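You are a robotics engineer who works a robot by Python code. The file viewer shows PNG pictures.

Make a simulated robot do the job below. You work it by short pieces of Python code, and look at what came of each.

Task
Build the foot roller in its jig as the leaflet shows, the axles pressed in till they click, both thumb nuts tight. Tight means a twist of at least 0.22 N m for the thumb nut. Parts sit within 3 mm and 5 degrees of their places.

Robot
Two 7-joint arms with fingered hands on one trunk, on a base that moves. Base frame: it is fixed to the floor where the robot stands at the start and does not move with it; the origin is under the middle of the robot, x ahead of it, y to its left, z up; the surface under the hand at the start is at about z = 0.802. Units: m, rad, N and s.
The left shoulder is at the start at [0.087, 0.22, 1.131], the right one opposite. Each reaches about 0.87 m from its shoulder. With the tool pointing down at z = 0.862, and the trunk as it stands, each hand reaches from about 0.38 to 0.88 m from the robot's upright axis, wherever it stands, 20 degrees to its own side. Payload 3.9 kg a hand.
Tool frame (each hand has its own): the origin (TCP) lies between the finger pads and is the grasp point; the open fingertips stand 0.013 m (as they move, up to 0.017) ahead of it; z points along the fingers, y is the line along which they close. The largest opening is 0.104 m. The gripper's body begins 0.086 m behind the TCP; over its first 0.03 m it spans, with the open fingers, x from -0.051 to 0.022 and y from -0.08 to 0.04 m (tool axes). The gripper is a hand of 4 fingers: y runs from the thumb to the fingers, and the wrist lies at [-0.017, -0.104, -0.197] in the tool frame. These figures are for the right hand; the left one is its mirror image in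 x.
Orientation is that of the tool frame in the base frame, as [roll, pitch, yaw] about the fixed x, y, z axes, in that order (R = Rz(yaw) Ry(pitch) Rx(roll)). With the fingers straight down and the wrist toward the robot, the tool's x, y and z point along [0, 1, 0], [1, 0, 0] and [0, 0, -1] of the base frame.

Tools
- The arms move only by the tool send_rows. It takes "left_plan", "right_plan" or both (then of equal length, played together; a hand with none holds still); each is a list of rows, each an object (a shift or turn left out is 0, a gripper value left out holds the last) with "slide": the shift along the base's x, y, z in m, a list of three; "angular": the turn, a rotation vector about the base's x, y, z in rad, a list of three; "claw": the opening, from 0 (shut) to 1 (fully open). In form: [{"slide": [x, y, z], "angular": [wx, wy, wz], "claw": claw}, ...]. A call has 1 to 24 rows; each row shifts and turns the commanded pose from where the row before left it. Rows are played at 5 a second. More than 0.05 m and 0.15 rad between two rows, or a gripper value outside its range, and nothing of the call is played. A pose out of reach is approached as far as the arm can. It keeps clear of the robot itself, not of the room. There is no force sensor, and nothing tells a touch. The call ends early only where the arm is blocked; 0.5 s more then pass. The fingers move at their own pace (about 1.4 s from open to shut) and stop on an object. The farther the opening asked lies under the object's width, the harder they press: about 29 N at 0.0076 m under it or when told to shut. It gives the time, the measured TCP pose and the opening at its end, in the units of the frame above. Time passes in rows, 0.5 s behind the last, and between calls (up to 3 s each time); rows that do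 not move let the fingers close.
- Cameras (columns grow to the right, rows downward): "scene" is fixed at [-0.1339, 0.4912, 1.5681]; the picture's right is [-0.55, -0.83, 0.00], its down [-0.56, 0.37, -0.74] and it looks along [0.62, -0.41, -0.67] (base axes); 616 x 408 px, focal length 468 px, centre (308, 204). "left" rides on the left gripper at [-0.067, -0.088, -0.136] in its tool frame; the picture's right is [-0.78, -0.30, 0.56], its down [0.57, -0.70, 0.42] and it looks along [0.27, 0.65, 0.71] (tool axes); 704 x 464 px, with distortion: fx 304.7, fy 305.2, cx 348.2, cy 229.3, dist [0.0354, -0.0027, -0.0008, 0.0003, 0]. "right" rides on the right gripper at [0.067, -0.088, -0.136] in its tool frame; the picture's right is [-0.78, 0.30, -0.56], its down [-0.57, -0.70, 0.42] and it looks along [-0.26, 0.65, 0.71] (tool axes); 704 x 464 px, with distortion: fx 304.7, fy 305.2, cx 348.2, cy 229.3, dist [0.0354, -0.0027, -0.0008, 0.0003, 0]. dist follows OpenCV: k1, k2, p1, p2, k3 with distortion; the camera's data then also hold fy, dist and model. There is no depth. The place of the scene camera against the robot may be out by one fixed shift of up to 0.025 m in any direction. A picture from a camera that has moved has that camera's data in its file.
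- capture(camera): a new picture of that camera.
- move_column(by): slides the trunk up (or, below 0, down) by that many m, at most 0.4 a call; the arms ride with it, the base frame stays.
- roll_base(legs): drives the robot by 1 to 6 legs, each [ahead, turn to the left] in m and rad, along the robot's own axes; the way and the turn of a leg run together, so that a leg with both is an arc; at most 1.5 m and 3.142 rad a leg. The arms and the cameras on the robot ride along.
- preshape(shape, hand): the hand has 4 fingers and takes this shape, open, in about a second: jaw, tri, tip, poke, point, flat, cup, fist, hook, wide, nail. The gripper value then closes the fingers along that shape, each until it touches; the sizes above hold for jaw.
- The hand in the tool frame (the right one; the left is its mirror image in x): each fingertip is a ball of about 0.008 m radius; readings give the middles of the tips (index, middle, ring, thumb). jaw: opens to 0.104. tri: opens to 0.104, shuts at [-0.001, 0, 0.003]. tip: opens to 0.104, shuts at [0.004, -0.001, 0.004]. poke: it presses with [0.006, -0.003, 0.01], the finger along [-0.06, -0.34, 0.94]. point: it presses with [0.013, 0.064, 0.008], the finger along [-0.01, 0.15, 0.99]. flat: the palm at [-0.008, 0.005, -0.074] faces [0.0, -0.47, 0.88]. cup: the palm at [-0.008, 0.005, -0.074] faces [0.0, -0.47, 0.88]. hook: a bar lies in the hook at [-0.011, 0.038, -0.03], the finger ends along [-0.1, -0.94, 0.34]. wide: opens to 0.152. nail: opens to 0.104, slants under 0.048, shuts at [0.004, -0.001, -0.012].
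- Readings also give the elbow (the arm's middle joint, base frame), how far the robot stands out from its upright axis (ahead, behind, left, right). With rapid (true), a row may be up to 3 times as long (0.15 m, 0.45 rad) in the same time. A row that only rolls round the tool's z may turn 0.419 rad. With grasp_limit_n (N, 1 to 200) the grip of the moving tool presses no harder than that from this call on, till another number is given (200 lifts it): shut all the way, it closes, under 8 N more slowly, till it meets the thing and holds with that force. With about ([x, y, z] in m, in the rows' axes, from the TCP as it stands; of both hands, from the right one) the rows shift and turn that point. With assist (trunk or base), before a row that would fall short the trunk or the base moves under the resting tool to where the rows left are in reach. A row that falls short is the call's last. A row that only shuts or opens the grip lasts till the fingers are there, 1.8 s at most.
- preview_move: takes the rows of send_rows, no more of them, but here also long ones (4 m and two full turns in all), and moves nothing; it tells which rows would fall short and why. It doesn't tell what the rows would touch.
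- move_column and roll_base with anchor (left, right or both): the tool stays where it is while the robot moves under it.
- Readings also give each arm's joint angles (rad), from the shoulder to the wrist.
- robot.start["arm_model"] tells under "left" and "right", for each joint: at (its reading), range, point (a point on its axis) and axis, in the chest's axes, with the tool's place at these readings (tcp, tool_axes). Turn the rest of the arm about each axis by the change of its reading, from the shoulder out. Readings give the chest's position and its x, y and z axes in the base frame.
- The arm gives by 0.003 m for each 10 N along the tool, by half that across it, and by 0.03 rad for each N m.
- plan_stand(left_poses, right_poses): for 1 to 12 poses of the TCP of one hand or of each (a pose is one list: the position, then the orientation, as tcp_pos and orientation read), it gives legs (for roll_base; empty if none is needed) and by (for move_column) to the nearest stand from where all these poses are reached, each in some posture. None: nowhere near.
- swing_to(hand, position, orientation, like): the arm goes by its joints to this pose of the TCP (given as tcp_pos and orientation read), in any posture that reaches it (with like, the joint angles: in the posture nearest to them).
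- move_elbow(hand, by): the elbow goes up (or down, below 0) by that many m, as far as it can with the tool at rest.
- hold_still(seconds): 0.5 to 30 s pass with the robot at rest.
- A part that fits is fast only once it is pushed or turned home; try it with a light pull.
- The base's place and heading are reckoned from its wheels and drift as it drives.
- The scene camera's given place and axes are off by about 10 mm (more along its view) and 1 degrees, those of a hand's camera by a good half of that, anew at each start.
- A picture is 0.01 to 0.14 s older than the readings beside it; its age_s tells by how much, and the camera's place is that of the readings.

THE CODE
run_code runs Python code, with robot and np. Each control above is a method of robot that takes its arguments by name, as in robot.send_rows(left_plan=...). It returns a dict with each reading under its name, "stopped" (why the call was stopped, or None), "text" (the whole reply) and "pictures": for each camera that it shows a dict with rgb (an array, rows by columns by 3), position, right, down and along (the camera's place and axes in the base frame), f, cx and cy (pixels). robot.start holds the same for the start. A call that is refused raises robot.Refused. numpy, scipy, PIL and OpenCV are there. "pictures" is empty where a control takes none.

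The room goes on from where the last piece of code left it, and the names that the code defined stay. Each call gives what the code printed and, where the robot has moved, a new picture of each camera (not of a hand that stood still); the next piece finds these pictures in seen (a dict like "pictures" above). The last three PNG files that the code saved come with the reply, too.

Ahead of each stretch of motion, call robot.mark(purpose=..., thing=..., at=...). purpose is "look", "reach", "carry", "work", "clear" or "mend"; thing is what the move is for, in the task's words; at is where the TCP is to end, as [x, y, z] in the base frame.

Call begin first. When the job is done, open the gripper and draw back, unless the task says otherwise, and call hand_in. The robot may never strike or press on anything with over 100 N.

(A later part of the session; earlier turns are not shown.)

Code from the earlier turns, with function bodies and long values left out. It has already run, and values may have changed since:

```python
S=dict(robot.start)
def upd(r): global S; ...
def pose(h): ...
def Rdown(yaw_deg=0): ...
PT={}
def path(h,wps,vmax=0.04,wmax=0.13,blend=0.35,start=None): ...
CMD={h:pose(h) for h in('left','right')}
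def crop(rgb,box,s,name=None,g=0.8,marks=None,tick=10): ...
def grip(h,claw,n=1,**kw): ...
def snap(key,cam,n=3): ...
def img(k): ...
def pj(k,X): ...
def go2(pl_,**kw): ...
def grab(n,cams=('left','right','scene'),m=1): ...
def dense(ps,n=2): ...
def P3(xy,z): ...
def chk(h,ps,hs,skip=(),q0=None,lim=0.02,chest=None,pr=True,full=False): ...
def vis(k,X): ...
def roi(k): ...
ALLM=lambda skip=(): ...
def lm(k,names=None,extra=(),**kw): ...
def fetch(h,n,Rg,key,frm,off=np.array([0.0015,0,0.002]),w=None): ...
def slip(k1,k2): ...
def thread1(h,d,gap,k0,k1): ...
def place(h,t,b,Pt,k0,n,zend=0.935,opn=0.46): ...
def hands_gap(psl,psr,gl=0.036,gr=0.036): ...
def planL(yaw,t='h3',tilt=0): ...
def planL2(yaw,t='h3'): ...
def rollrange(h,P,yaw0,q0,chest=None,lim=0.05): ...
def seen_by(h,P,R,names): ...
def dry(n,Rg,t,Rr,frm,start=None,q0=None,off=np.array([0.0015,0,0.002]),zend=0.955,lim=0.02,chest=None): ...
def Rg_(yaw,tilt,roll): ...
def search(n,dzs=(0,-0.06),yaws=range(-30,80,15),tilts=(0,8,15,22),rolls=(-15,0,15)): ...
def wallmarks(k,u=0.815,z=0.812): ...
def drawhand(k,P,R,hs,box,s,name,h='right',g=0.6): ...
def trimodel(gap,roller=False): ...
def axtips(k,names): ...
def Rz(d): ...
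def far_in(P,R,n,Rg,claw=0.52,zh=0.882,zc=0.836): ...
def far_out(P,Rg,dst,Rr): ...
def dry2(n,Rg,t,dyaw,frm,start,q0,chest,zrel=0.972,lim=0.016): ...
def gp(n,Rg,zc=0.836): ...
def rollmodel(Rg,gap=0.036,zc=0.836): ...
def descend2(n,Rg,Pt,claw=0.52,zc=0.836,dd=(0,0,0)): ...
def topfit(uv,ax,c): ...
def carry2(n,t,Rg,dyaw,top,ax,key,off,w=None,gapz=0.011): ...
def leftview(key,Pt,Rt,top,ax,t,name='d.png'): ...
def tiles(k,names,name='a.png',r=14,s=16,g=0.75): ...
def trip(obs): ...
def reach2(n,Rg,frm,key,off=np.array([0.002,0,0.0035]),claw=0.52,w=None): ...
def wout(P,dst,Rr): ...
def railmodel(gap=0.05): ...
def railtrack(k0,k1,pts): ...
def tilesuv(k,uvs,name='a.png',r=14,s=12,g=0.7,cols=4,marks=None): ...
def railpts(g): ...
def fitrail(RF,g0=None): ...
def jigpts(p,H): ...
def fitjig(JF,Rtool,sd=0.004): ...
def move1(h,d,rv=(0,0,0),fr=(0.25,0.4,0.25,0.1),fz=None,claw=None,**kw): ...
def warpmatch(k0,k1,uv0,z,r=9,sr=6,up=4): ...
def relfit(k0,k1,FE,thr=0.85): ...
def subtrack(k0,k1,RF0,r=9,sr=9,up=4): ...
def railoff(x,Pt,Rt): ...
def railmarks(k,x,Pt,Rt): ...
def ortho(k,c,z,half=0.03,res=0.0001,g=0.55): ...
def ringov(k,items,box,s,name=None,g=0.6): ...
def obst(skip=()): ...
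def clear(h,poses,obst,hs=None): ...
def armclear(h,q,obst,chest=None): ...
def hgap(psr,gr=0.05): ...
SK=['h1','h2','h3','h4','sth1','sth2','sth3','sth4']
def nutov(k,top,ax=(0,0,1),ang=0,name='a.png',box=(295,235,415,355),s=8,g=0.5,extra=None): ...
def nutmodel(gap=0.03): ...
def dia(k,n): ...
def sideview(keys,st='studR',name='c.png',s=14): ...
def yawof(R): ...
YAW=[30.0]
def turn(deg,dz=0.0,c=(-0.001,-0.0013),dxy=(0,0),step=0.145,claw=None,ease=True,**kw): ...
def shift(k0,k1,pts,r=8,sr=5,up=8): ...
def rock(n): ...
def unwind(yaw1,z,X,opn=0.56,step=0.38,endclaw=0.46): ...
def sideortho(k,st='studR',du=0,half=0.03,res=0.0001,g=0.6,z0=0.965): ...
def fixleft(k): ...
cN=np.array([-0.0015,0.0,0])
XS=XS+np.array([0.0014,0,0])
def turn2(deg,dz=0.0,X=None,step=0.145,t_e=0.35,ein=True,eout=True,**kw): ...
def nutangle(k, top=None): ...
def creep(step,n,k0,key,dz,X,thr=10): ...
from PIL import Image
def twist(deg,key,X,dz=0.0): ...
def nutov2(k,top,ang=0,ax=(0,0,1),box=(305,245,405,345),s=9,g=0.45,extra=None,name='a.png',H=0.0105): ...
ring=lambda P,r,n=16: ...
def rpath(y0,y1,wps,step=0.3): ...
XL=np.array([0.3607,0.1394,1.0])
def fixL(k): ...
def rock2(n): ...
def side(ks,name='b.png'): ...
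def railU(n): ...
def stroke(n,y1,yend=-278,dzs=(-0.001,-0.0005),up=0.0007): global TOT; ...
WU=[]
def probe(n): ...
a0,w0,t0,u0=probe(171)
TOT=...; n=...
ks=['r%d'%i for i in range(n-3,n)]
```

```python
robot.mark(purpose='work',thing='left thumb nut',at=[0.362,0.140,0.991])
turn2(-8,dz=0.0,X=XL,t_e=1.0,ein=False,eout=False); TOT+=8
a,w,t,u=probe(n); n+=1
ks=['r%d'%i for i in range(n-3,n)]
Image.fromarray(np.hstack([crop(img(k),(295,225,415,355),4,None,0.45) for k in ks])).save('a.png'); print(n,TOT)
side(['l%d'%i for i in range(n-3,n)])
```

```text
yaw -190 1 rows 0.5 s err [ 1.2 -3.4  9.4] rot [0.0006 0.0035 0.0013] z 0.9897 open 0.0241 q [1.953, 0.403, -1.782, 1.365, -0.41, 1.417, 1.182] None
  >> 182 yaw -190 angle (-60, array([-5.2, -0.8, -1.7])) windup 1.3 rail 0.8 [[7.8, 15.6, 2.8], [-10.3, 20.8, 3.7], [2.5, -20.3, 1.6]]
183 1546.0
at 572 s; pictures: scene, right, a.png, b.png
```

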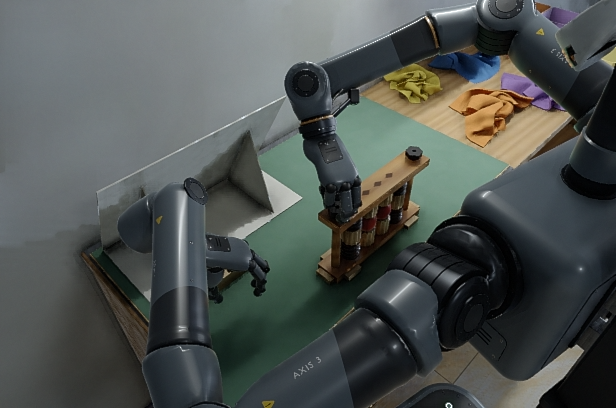

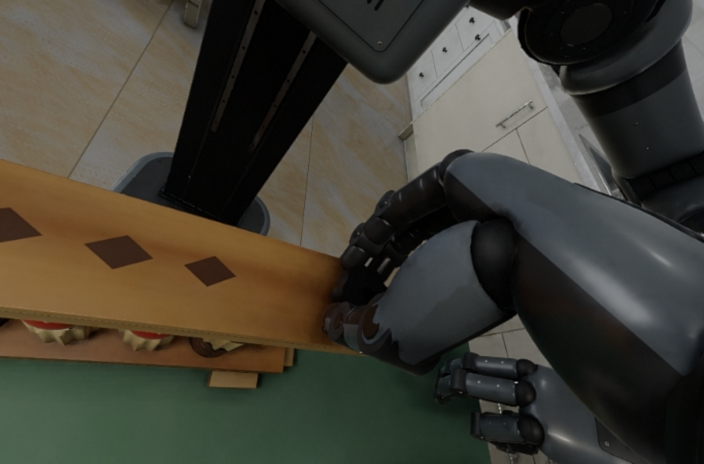

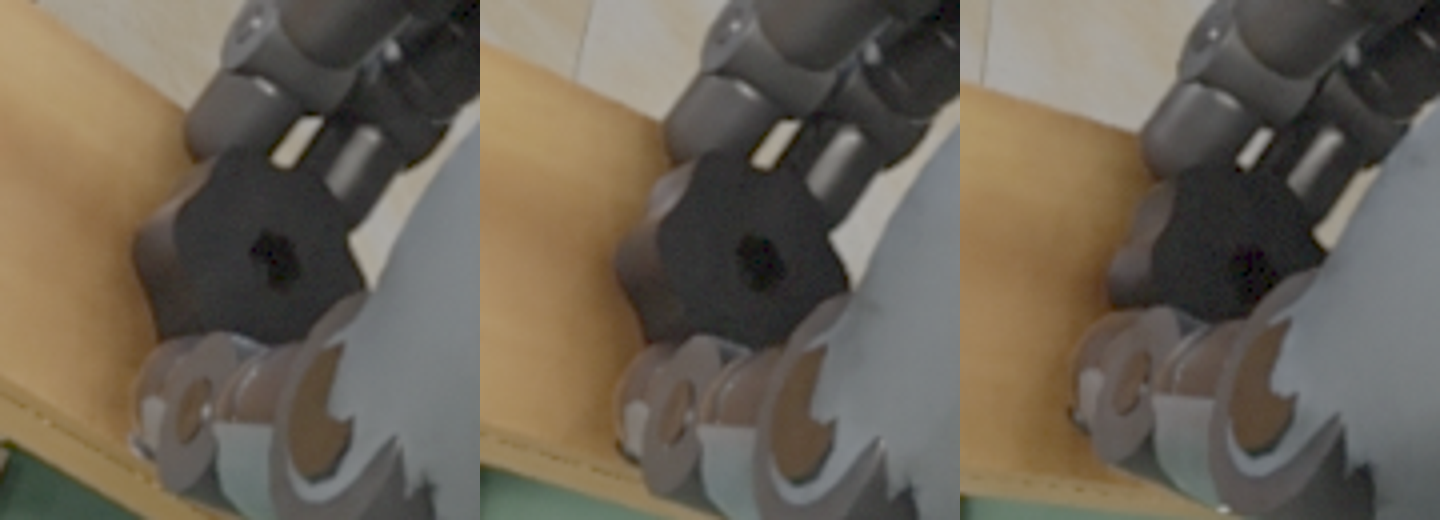

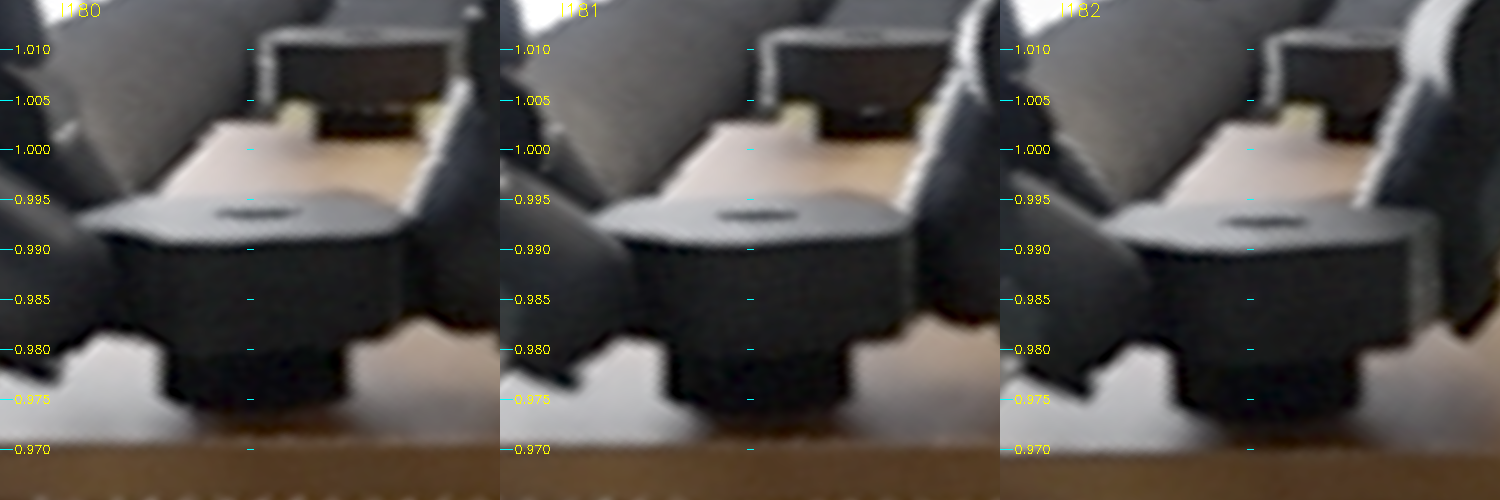

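```python
robot.mark(purpose='work',thing='left thumb nut',at=[0.362,0.140,0.991])
unwind(33,CMD['right'][0][2]-0.0005,XL)
a,w,t,u=probe(n); n+=1
snap('s183','scene',2); print('rail',shift('s154','s183',pj('s154',[PT['D3'],PT['tNR']]),r=5))
side(['l170','l182','l183'])
crop(img('r183'),(275,215,425,365),5,'a.png',0.45)
```

```text
yaw 33 13 rows 4.2 s err [ 0.6 -1.4  9.7] rot [-0.0039 -0.0032  0.0032] z 0.9895 open 0.046 q [2.082, 0.656, -1.539, 2.012, -1.747, 1.031, -1.772] E [0.3302, -0.2416, 1.3146] None
  >> 183 yaw 33 angle (-44, array([-0.7, -1. , -1.7])) windup 3.2 rail 0.5 [[10.0, 30.1, 3.7], [-10.6, 31.0, 4.2], [-0.2, -30.2, 3.0]]
rail [(np.float64(4.38), np.float64(2.0), 0.38), (np.float64(-0.12), np.float64(0.5), 0.98)]
at 576 s; pictures: scene, right, b.png, a.png
```

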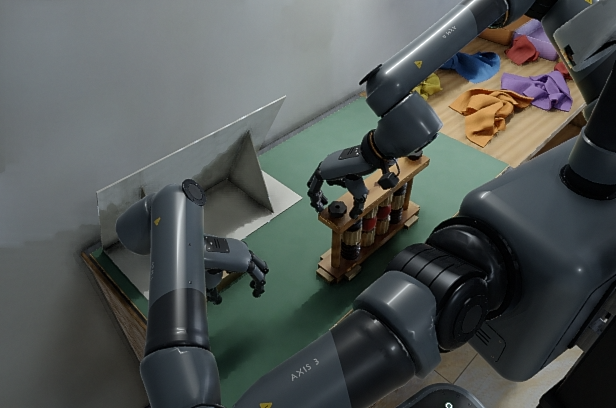

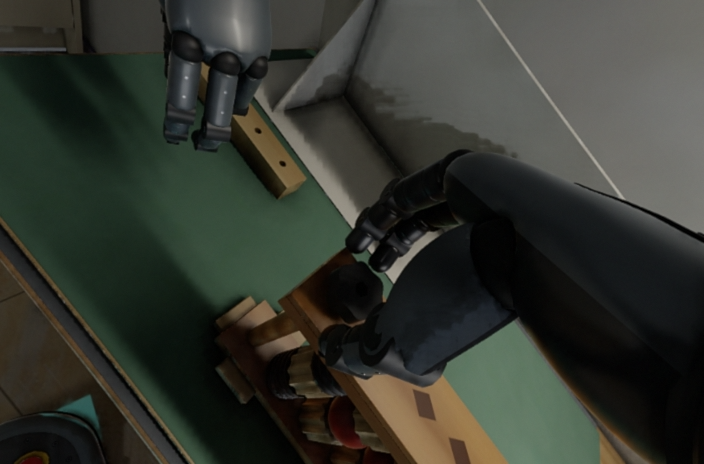

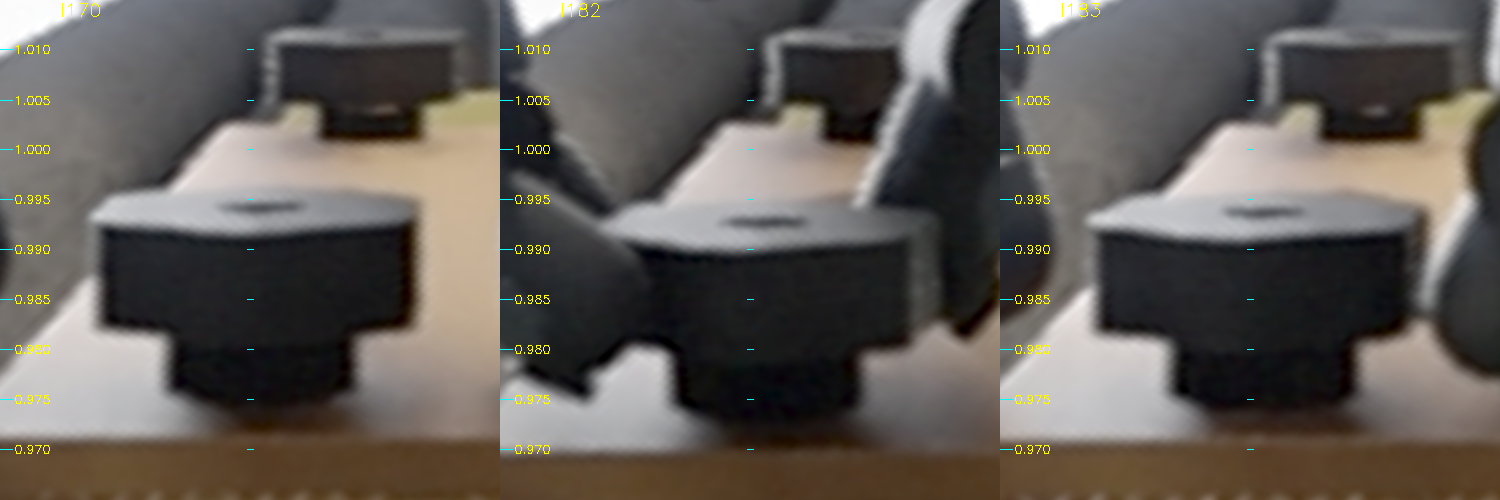

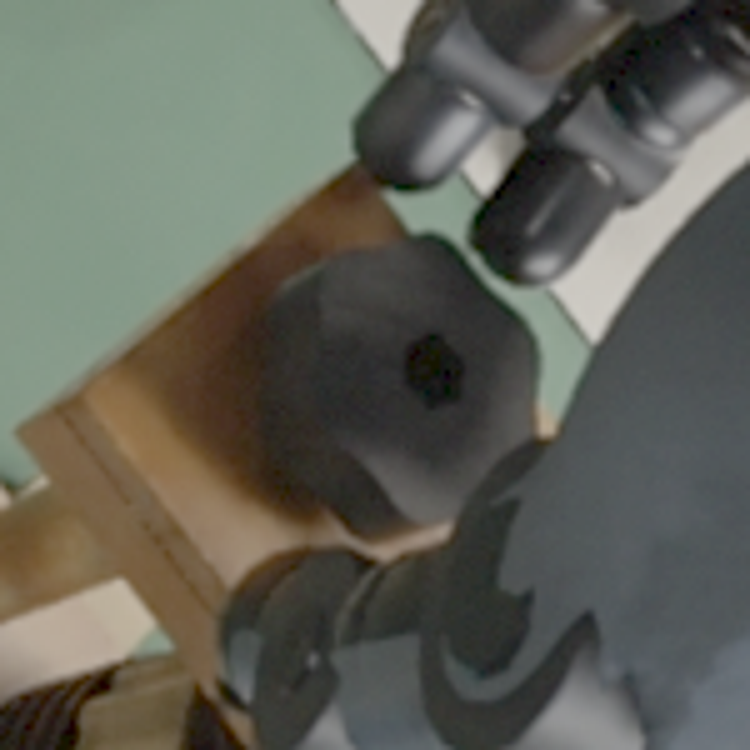

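```python
robot.mark(purpose='work',thing='left thumb nut',at=[0.362,0.140,0.990])
grip('right',0.0,grasp_limit_n=26)
a,w,t,u=probe(n); n+=1
for st in (-12,-10,-10):
    turn2(st,dz=0.0,X=XL,t_e=1.0,ein=False,eout=False); TOT-=st
    a,w,t,u=probe(n); n+=1
    if w>0.014 or t<-4.5 or t>2.5 or abs(u)>2.5 or S['right_fingertips'][3][1]>-0.018: break
ks=['r%d'%i for i in range(184,n)]
Image.fromarray(np.hstack([crop(img(k),(295,225,415,355),3,None,0.45) for k in ks])).save('a.png'); print(n,TOT)
side(['l%d'%i for i in range(max(184,n-3),n)])
```

```text
opening 0.0239 tips [[0.0091, 0.0201, 0.004], [-0.0114, 0.0199, 0.0036], [-0.0299, -0.0068, -0.0588], [-0.0005, -0.0207, 0.0028]] err [ 0.7 -1.4  9.5] None 577.8
  >> 184 yaw 33 angle (-46, array([-0.3, -0.8, -1.7])) windup -0.8 rail 0.4 [[9.1, 20.1, 4.0], [-11.4, 19.9, 3.6], [-0.5, -20.7, 2.8]]
yaw 21 2 rows 0.8 s err [1.5 2.1 9.8] rot [ 0.0007 -0.0046  0.0097] z 0.9896 open 0.0232 q [2.126, 0.59, -1.541, 1.983, -1.742, 1.15, -1.553] None
  >> 185 yaw 21 angle (-32, array([-1.8, -0.8, -1.7])) windup 9.7 rail 0.8 [[7.9, 19.7, 2.9], [-10.6, 21.3, 4.5], [-5.4, -22.5, 1.5]]
186 1558.0
at 579 s; pictures: scene, right, a.png, b.png
```

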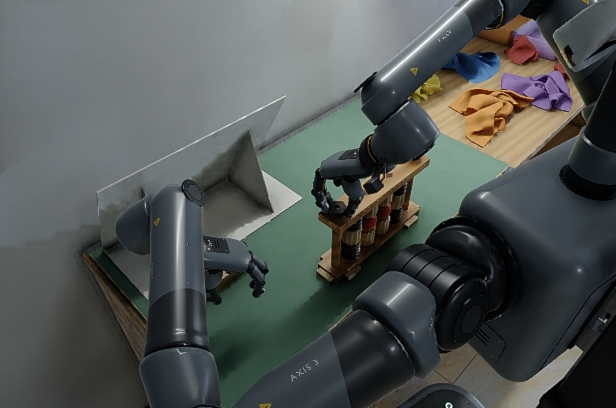

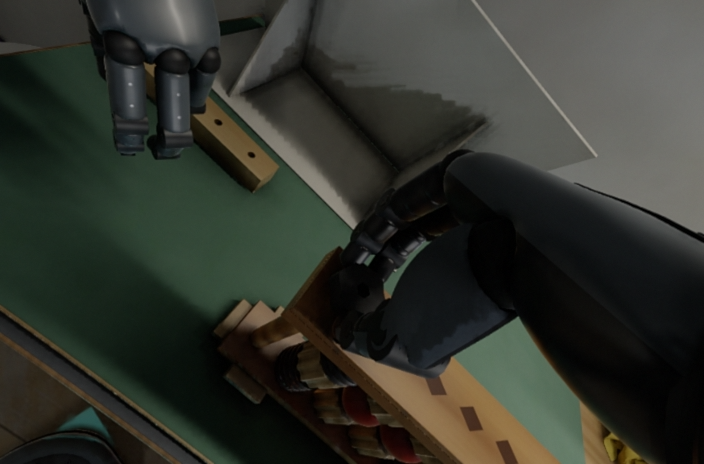

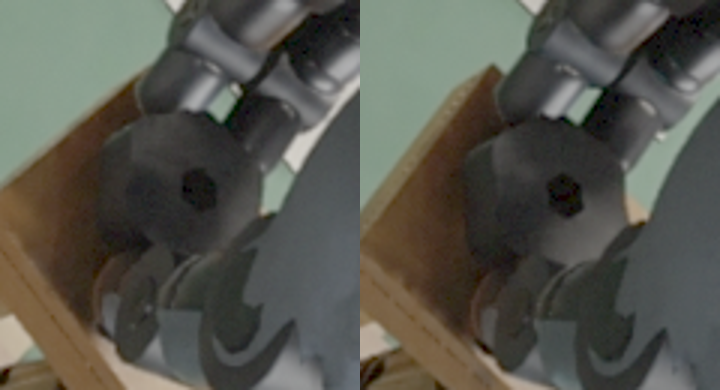

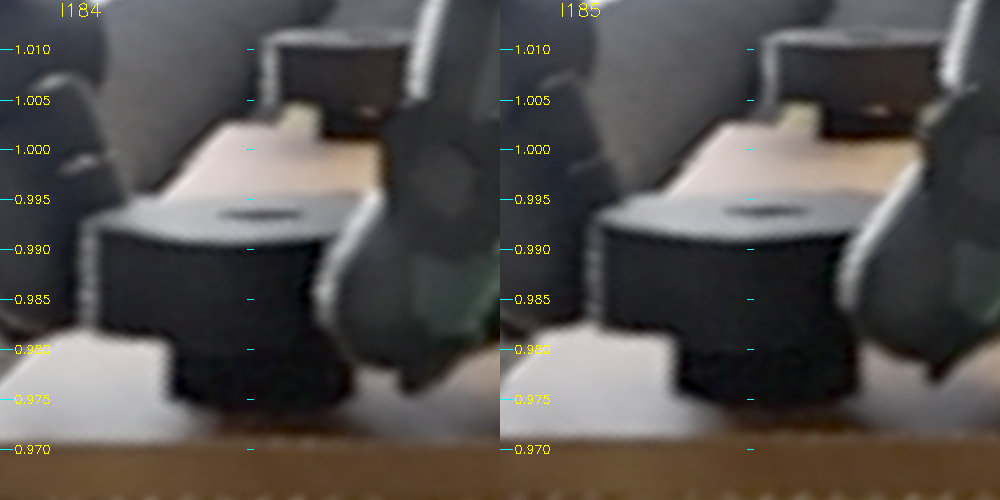

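```python
robot.mark(purpose='work',thing='left thumb nut',at=[0.362,0.140,0.990])
turn2(-9,dz=0.0,X=XL,t_e=1.0,ein=False,eout=False); TOT+=9
a,w,t,u=probe(n); n+=1
ks=['r%d'%i for i in range(184,n)]
Image.fromarray(np.hstack([crop(img(k),(295,225,415,355),4,None,0.45) for k in ks])).save('a.png'); print(n,TOT)
side(['l%d'%i for i in range(max(184,n-3),n)])
```

```text
yaw 12 2 rows 0.9 s err [ 2.3  2.1 10.7] rot [ 0.0033 -0.0009  0.0188] z 0.9905 open 0.023 q [2.164, 0.539, -1.557, 1.948, -1.709, 1.222, -1.417] None
  >> 186 yaw 12 angle (-28, array([-2.4, -1.1, -1.7])) windup 18.8 rail 1.3 [[7.9, 19.7, 2.9], [-10.6, 21.3, 4.5], [-3.7, -22.2, 1.7]]
187 1567.0
at 580 s; pictures: scene, right, a.png, b.png
```

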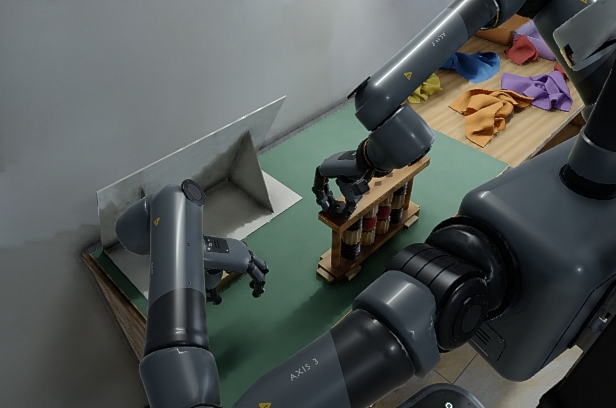

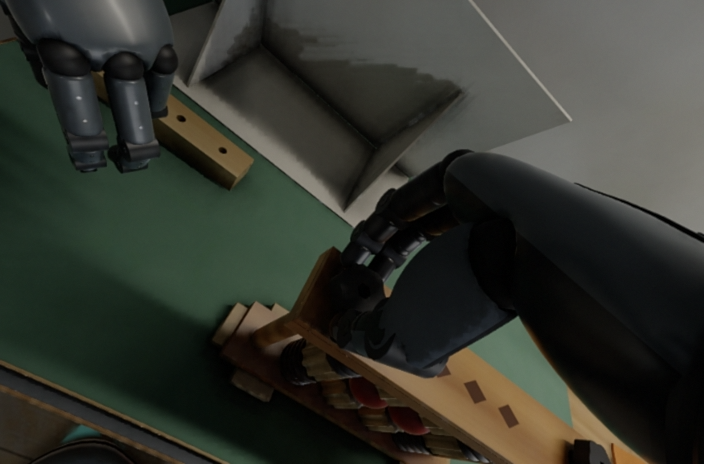

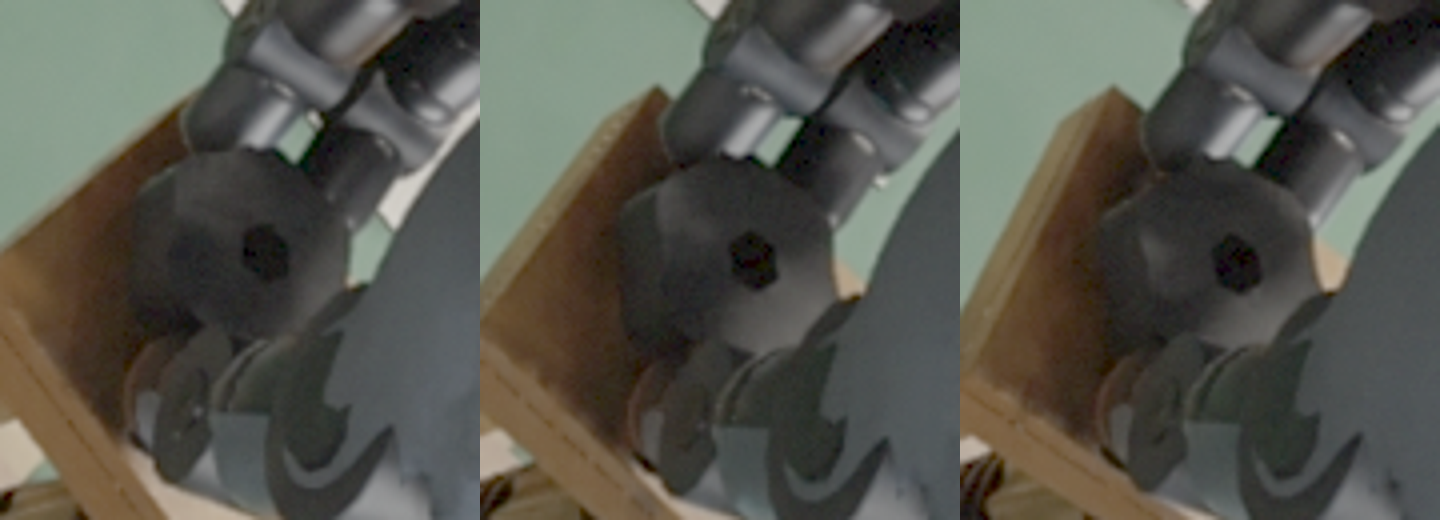

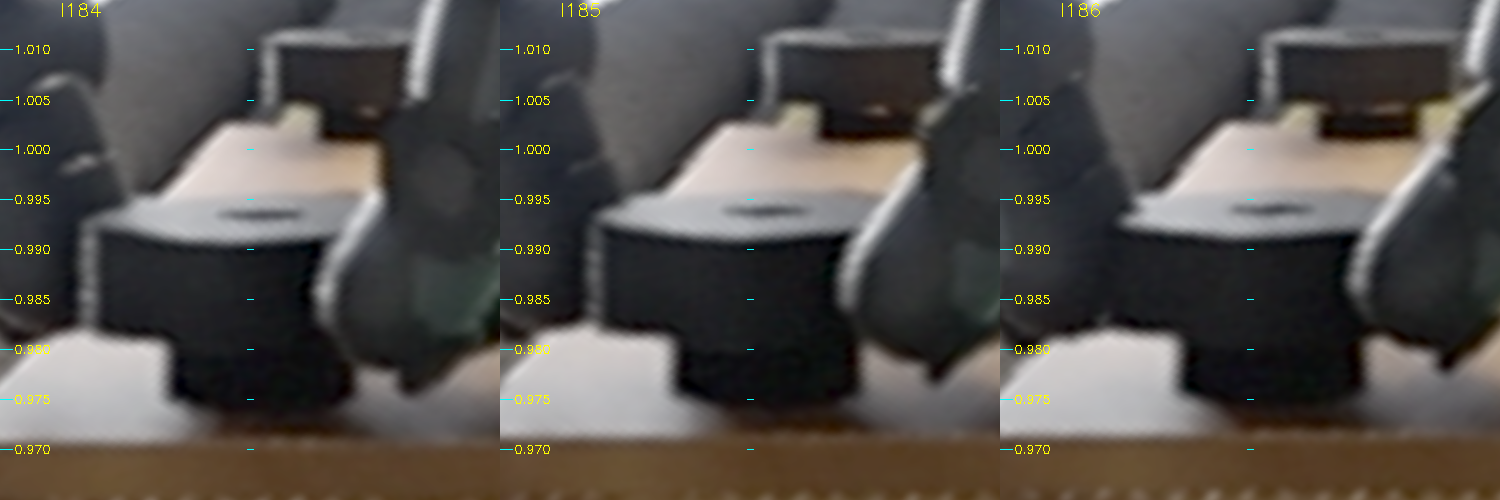

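```python
XR=XS+np.array([0.0003,-0.001,0]); yR=-147; RR=Rdown(yR); zc=CMD['right'][0][2]
PgR=P3(XR,zc+0.002)-RR.apply(cN); P0=CMD['right'][0]; y0=YAW[0]
robot.mark(purpose='clear',thing='left thumb nut',at=[0.362,0.140,1.02])
grip('right',0.52)
robot.mark(purpose='reach',thing='right thumb nut',at=(PgR+[0.002,0,0.01]).tolist())
N=22; wt=np.ones(N); wt[0]=wt[-1]=0.4; wt[1]=wt[-2]=0.8; f=np.concatenate([[0],np.cumsum(wt)/wt.sum()])
ss=lambda x: np.clip(x,0,1)**2*(3-2*np.clip(x,0,1))
ps=[]
for i,t in enumerate(f):
    s_=i/N; xy=P0+(PgR-P0)*ss((s_-0.12)/0.72); z=P0[2]+0.032*ss(s_/0.2)-(0.032+P0[2]-PgR[2])*ss((s_-0.78)/0.22)
    ps.append((P3(xy,z),Rdown(y0+(yR-y0)*t)))
rows=[{'slide':(b[0]-a[0]).tolist(),'angular':(b[1]*a[1].inv()).as_rotvec().tolist(),'claw':0.52 if i<N-1 else 0.47} for i,(a,b) in enumerate(zip(ps[:-1],ps[1:]))]
print(max(np.linalg.norm(r['angular']) for r in rows),max(np.linalg.norm(r['slide']) for r in rows))
pst=[(p+[0.002,0,0.0105],R) for p,R in ps]
nutobs=[('nL',PT['studL'][:2],0.9757,0.9937,0.0175),('nR',PT['studR'][:2],0.9757,0.9937,0.0175)]
print(clear('right',dense(pst),nutobs,trimodel(0.052)))
chk('right',pst,trimodel(0.052),skip=list(SK)+['nutL'],lim=0.03)
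t=robot.preview_move(right_plan=rows)['text'].split('\n')[0]; print(t); assert t.startswith('every row')
r=upd(robot.send_rows(right_plan=rows)); CMD['right']=ps[-1]; YAW[0]=yR; print(r['stopped'],pose('right')[0],(pose('right')[0]-CMD['right'][0])*1000,r['right_joint angles'])
a,w,t,u=probe(n); n+=1
crop(img('r187'),(275,215,425,365),5,'a.png',0.45)
side(['l170','l187'])
```

```text
opening 0.0532 tips [[0.0106, 0.0351, 0.0047], [-0.011, 0.0343, 0.0041], [-0.0296, -0.0067, -0.0547], [0.0004, -0.0366, 0.0031]] err [ 2.7 -1.6  9.9] None 581.1
0.13603301522897013 0.022436888152404192
{'plate': (0.152, 24), 'wall': (0.284, 24), 'table': (0.166, 0), 'nL': (0.008, 15), 'nR': (0.007, 15)}
r 22 rows mg 0.16 q6 @ 16 err 0.0 sig 0.457 fore (0.163, 'plate') {'studL': (0.022, 15), 'studR': (0.021, 15), 'top': (0.004, 5)} [2.05, 0.83, -2.0, 1.65, -0.77, 1.75, 0.33] E [0.33, -0.3, 1.3]
every row is in reach
None [ 0.4116 -0.0905  0.9911] [1.6253 0.6556 9.3   ] [2.094, 0.819, -2.051, 1.651, -0.744, 1.728, 0.302]
  >> 187 yaw -147 angle (-40, array([-0.3, -3.2, -1.7])) windup 2.8 rail 1.3 [[10.3, 31.1, 4.5], [-11.1, 31.2, 4.0], [0.7, -31.1, 3.2]]
at 586 s; pictures: scene, right, a.png, b.png
```

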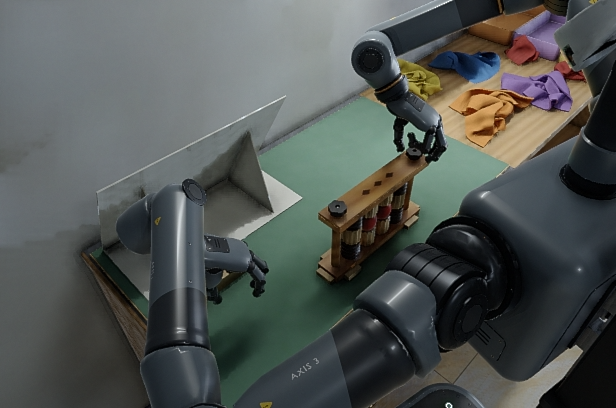

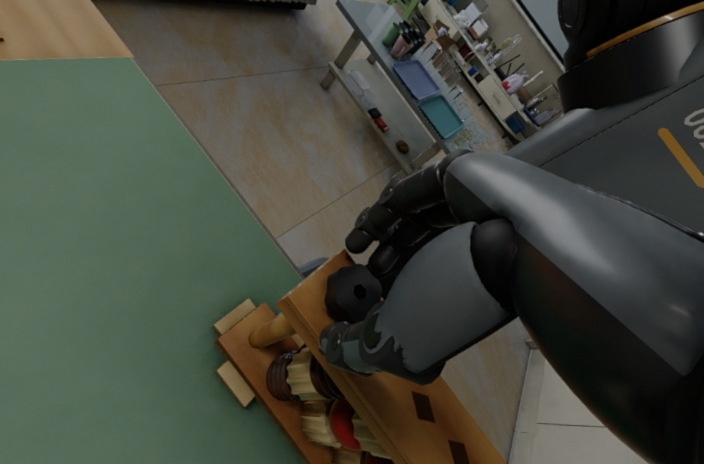

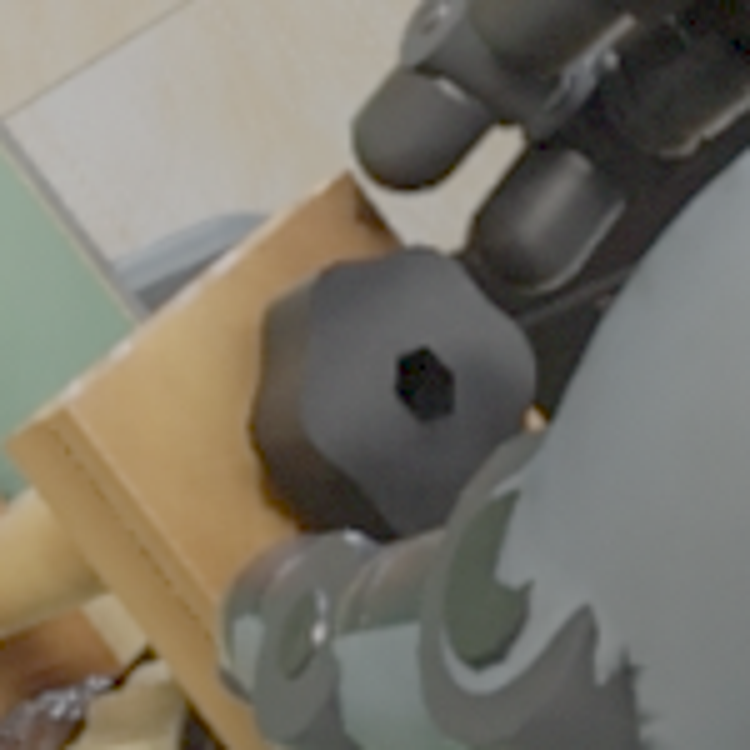

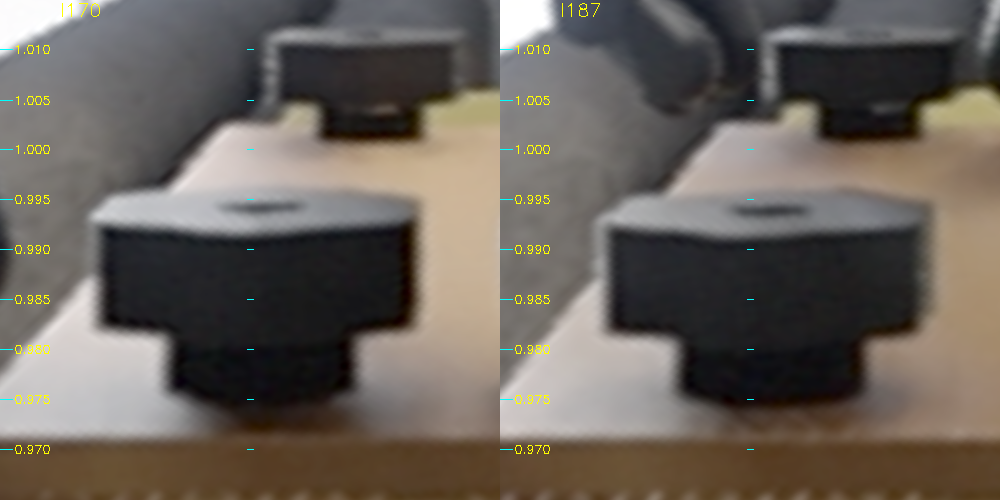

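```python
robot.mark(purpose='work',thing='right thumb nut',at=[0.412,-0.090,0.990])
d=CMD['right'][1].apply([-0.0002,-0.0009,0.0012]); XR=XR+d*[1,1,0]
r=upd(robot.send_rows(right_plan=[{'slide':d.tolist(),'claw':0.42},{'claw':0.0}],grasp_limit_n=26)); CMD['right']=(CMD['right'][0]+d,CMD['right'][1])
print(r['stopped'],r['clock'],pose('right')[0],(pose('right')[0]-CMD['right'][0])*1000)
a,w,t,u=probe(n); n+=1
assert abs(S['right_fingertips'][3][1]+0.022)<0.003 and abs(u-1.3)<2.5
turn2(-12,dz=0.0,X=XR,t_e=1.0,ein=False,eout=False)
a,w,t,u=probe(n); n+=1
ks=['r%d'%i for i in range(188,n)]
Image.fromarray(np.hstack([crop(img(k),(295,225,415,355),4,None,0.45) for k in ks])).save('a.png'); print(n)
side(['l%d'%i for i in range(187,n)])
```

```text
None 587.9 [ 0.4123 -0.0915  0.9909] [ 1.6794 -1.0023 10.3   ]
  >> 188 yaw -147 angle (-46, array([-1.2, -1. , -1.7])) windup 4.8 rail 0.7 [[9.0, 19.0, 4.4], [-10.9, 20.3, 2.5], [-0.1, -21.7, 2.2]]
yaw -159 2 rows 0.9 s err [ 3.  -2.2  9.6] rot [-0.0043  0.      0.0033] z 0.9902 open 0.0228 q [2.08, 0.846, -2.082, 1.641, -0.658, 1.684, 0.438] None
  >> 189 yaw -159 angle (-34, array([-2.3, -0.5, -1.7])) windup 3.3 rail 0.3 [[8.6, 18.7, 3.9], [-10.6, 20.6, 3.7], [-5.2, -20.5, 2.2]]
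190
at 589 s; pictures: scene, right, a.png, b.png
```

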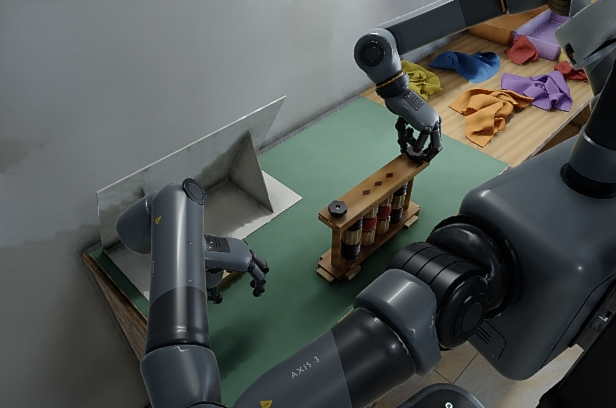

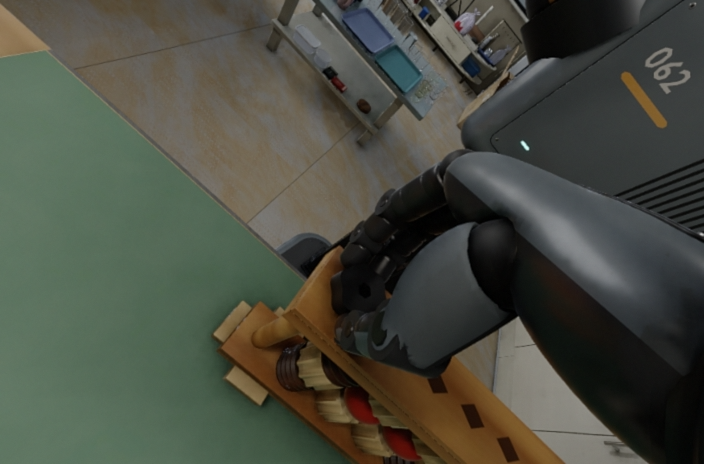

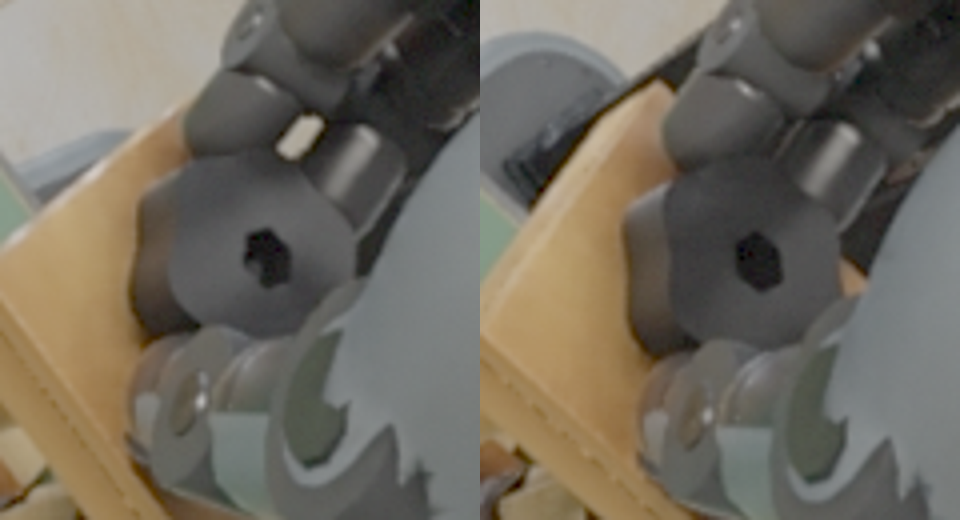

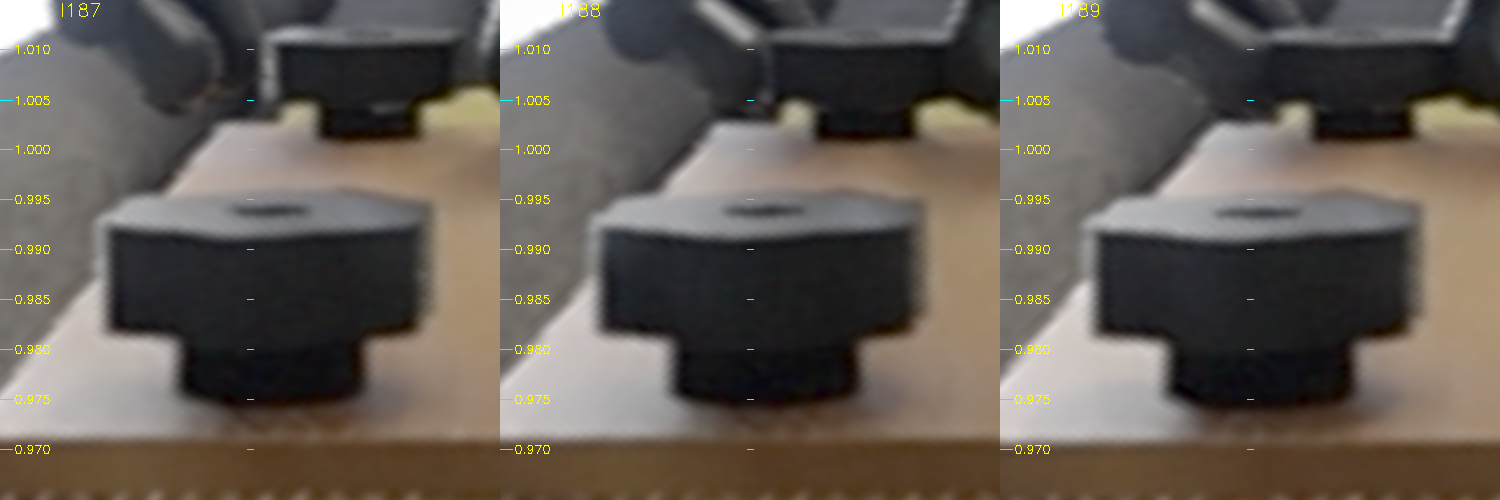

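```python
robot.mark(purpose='work',thing='right thumb nut',at=[0.412,-0.090,0.990])
turn2(-9,dz=0.0,X=XR,t_e=1.0,ein=False,eout=False)
a,w,t,u=probe(n); n+=1
ks=['r%d'%i for i in range(188,n)]
Image.fromarray(np.hstack([crop(img(k),(295,225,415,355),4,None,0.45) for k in ks])).save('a.png'); print(n)
side(['l%d'%i for i in range(188,n)])
```

```text
yaw -168 2 rows 0.9 s err [ 3.4 -2.7  9.2] rot [-0.0057 -0.0018  0.0074] z 0.9898 open 0.0234 q [2.072, 0.88, -2.093, 1.649, -0.607, 1.646, 0.545] None
  >> 190 yaw -168 angle (-30, array([-3.7, -1.1, -1.7])) windup 7.4 rail 0.5 [[7.9, 16.8, 3.5], [-10.6, 20.6, 3.7], [2.1, -20.8, 3.6]]
191
at 590 s; pictures: scene, right, a.png, b.png
```

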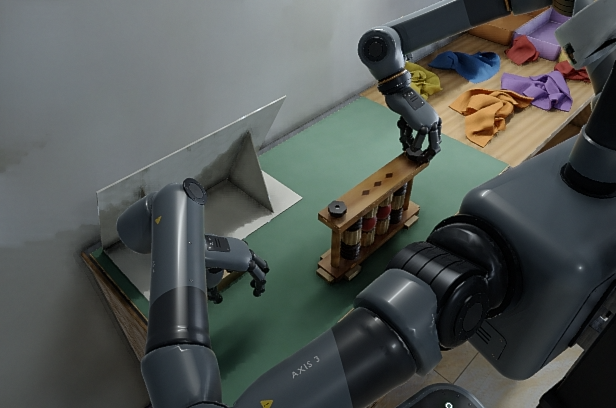

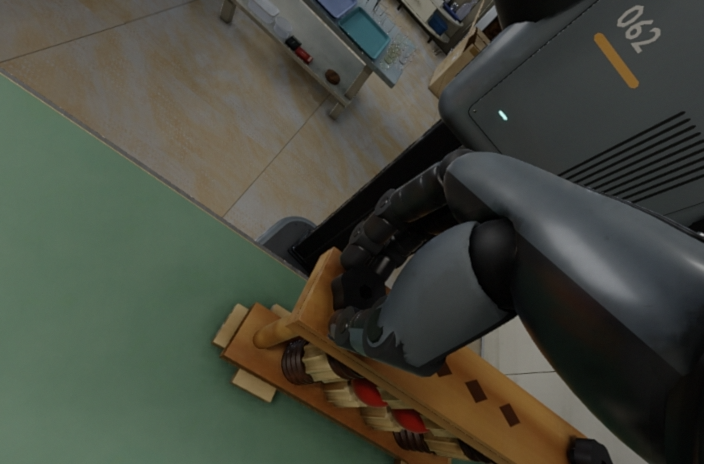

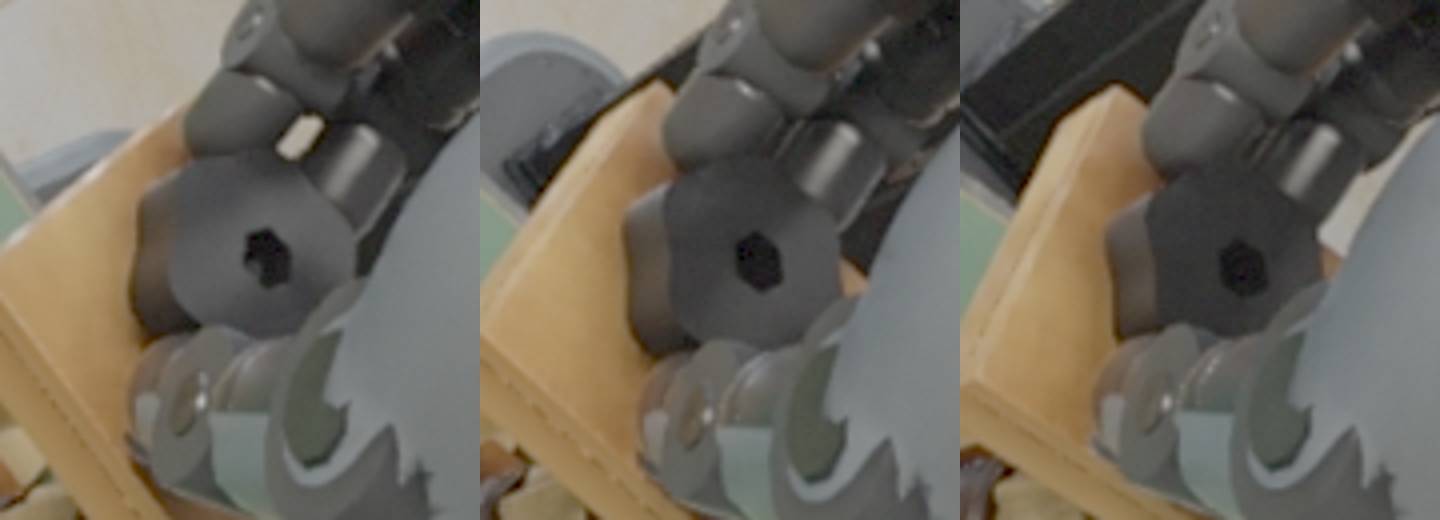

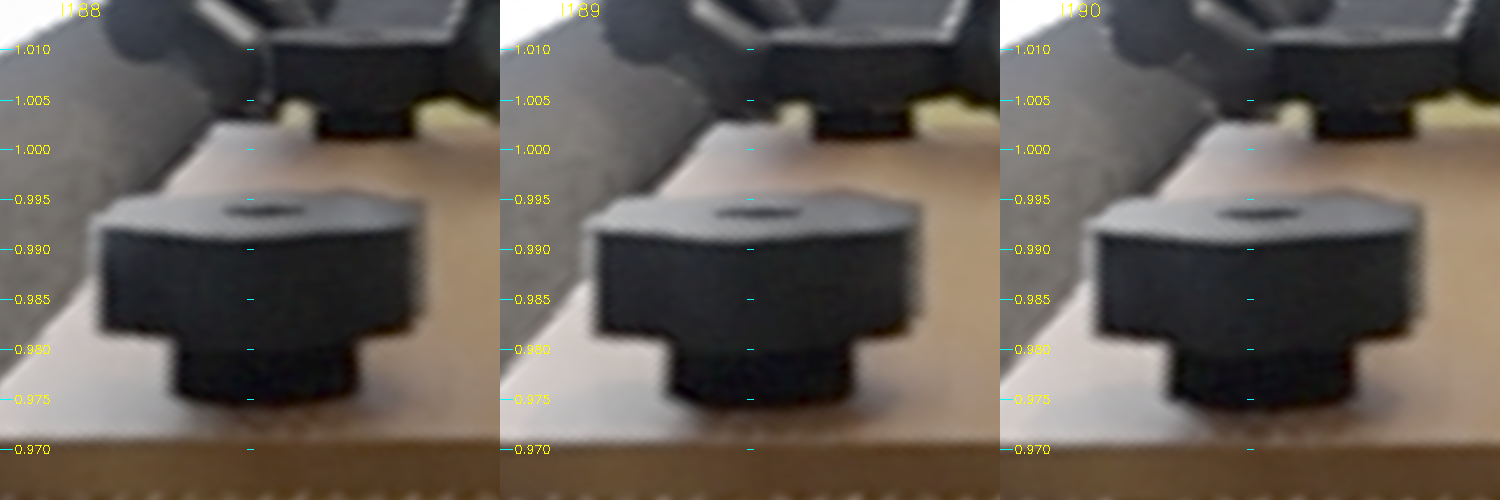

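```python
Pend=np.array([0.40,-0.25,1.035])
robot.mark(purpose='clear',thing='right thumb nut',at=(Pend+[0,0,0.01]).tolist())
grip('right',0.55)
P0=CMD['right'][0]
wr=[(P0+[0,-0.002,0.035],None,0.6),(np.array([0.408,-0.16,1.03]),Rdown(-195),1.0),(Pend,Rdown(-235),1.0)]
rr,pr=path('right',wr,vmax=0.025,blend=0.2)
pst=[(p+[0.002,0,0.0095],R) for p,R in pr]
print(clear('right',dense(pst),nutobs,trimodel(0.06)))
chk('right',pst,trimodel(0.1),skip=list(SK)+['nutL'],lim=0.03)
print(clear('left',[CMD['left']],obst(list(SK)+['nutL']),trimodel(0.104)))
rl=[{'slide':[0,0,0],'claw':1.0} for _ in rr]
t=robot.preview_move(left_plan=rl,right_plan=rr)['text'].split('\n')[0]; print(t,len(rr)); assert t.startswith('every row')
go2((rl,rr,[CMD['left']],pr))
grab(192,m=3)
crop(img('s192'),(295,125,455,300),6,'a.png',0.7)
```

```text
opening 0.0568 tips [[0.0103, 0.036, 0.0035], [-0.0112, 0.0362, 0.0038], [-0.0306, -0.0069, -0.0552], [0.0002, -0.0382, 0.0032]] err [ 1.  -1.3 10. ] None 591.1
{'plate': (0.157, 24), 'wall': (0.27, 24), 'table': (0.166, 0), 'nL': (0.18, 11), 'nR': (0.012, 15)}
r 12 rows mg 0.22 q3 @ 11 err 0.0 sig 0.442 fore (0.175, 'plate') {'top': (0.023, 0)} [2.25, 1.65, -2.35, 1.83, -0.56, 1.51, 1.22] E [0.16, -0.47, 1.28]
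{'plate': (0.091, 24), 'wall': (0.274, 24), 'table': (0.064, 0), 'postL': (0.134, 6), 'studL': (0.144, 7), 'postR': (0.366, 6), 'studR': (0.373, 7), 'hold0': (0.096, 5), 'hold1': (0.092, 10), 'hold2': (0.088, 15), 'hold3': (0.071, 15), 'hold4': (0.061, 15), 'hold5': (0.061, 15), 'hold6': (0.069, 15), 'top': (0.122, 7), 'base': (0.118, 5)}
every row is in reach 12
stopped None t 594.0
left [0.3636 0.353  0.892 ] err [-1.4 -2.   4. ] [-0.006 -0.005 -0.006] 0.0945 [-0.293, 1.401, 0.312, 2.1, 2.093, -1.553, -1.388]
right [ 0.4028 -0.2511  1.0463] err [ 2.8 -1.1 11.3] [ 0.003 -0.     0.004] 0.104 [2.079, 1.679, -2.147, 1.833, -0.592, 1.536, 1.253]
at 599 s; pictures: scene, right, left, a.png
```

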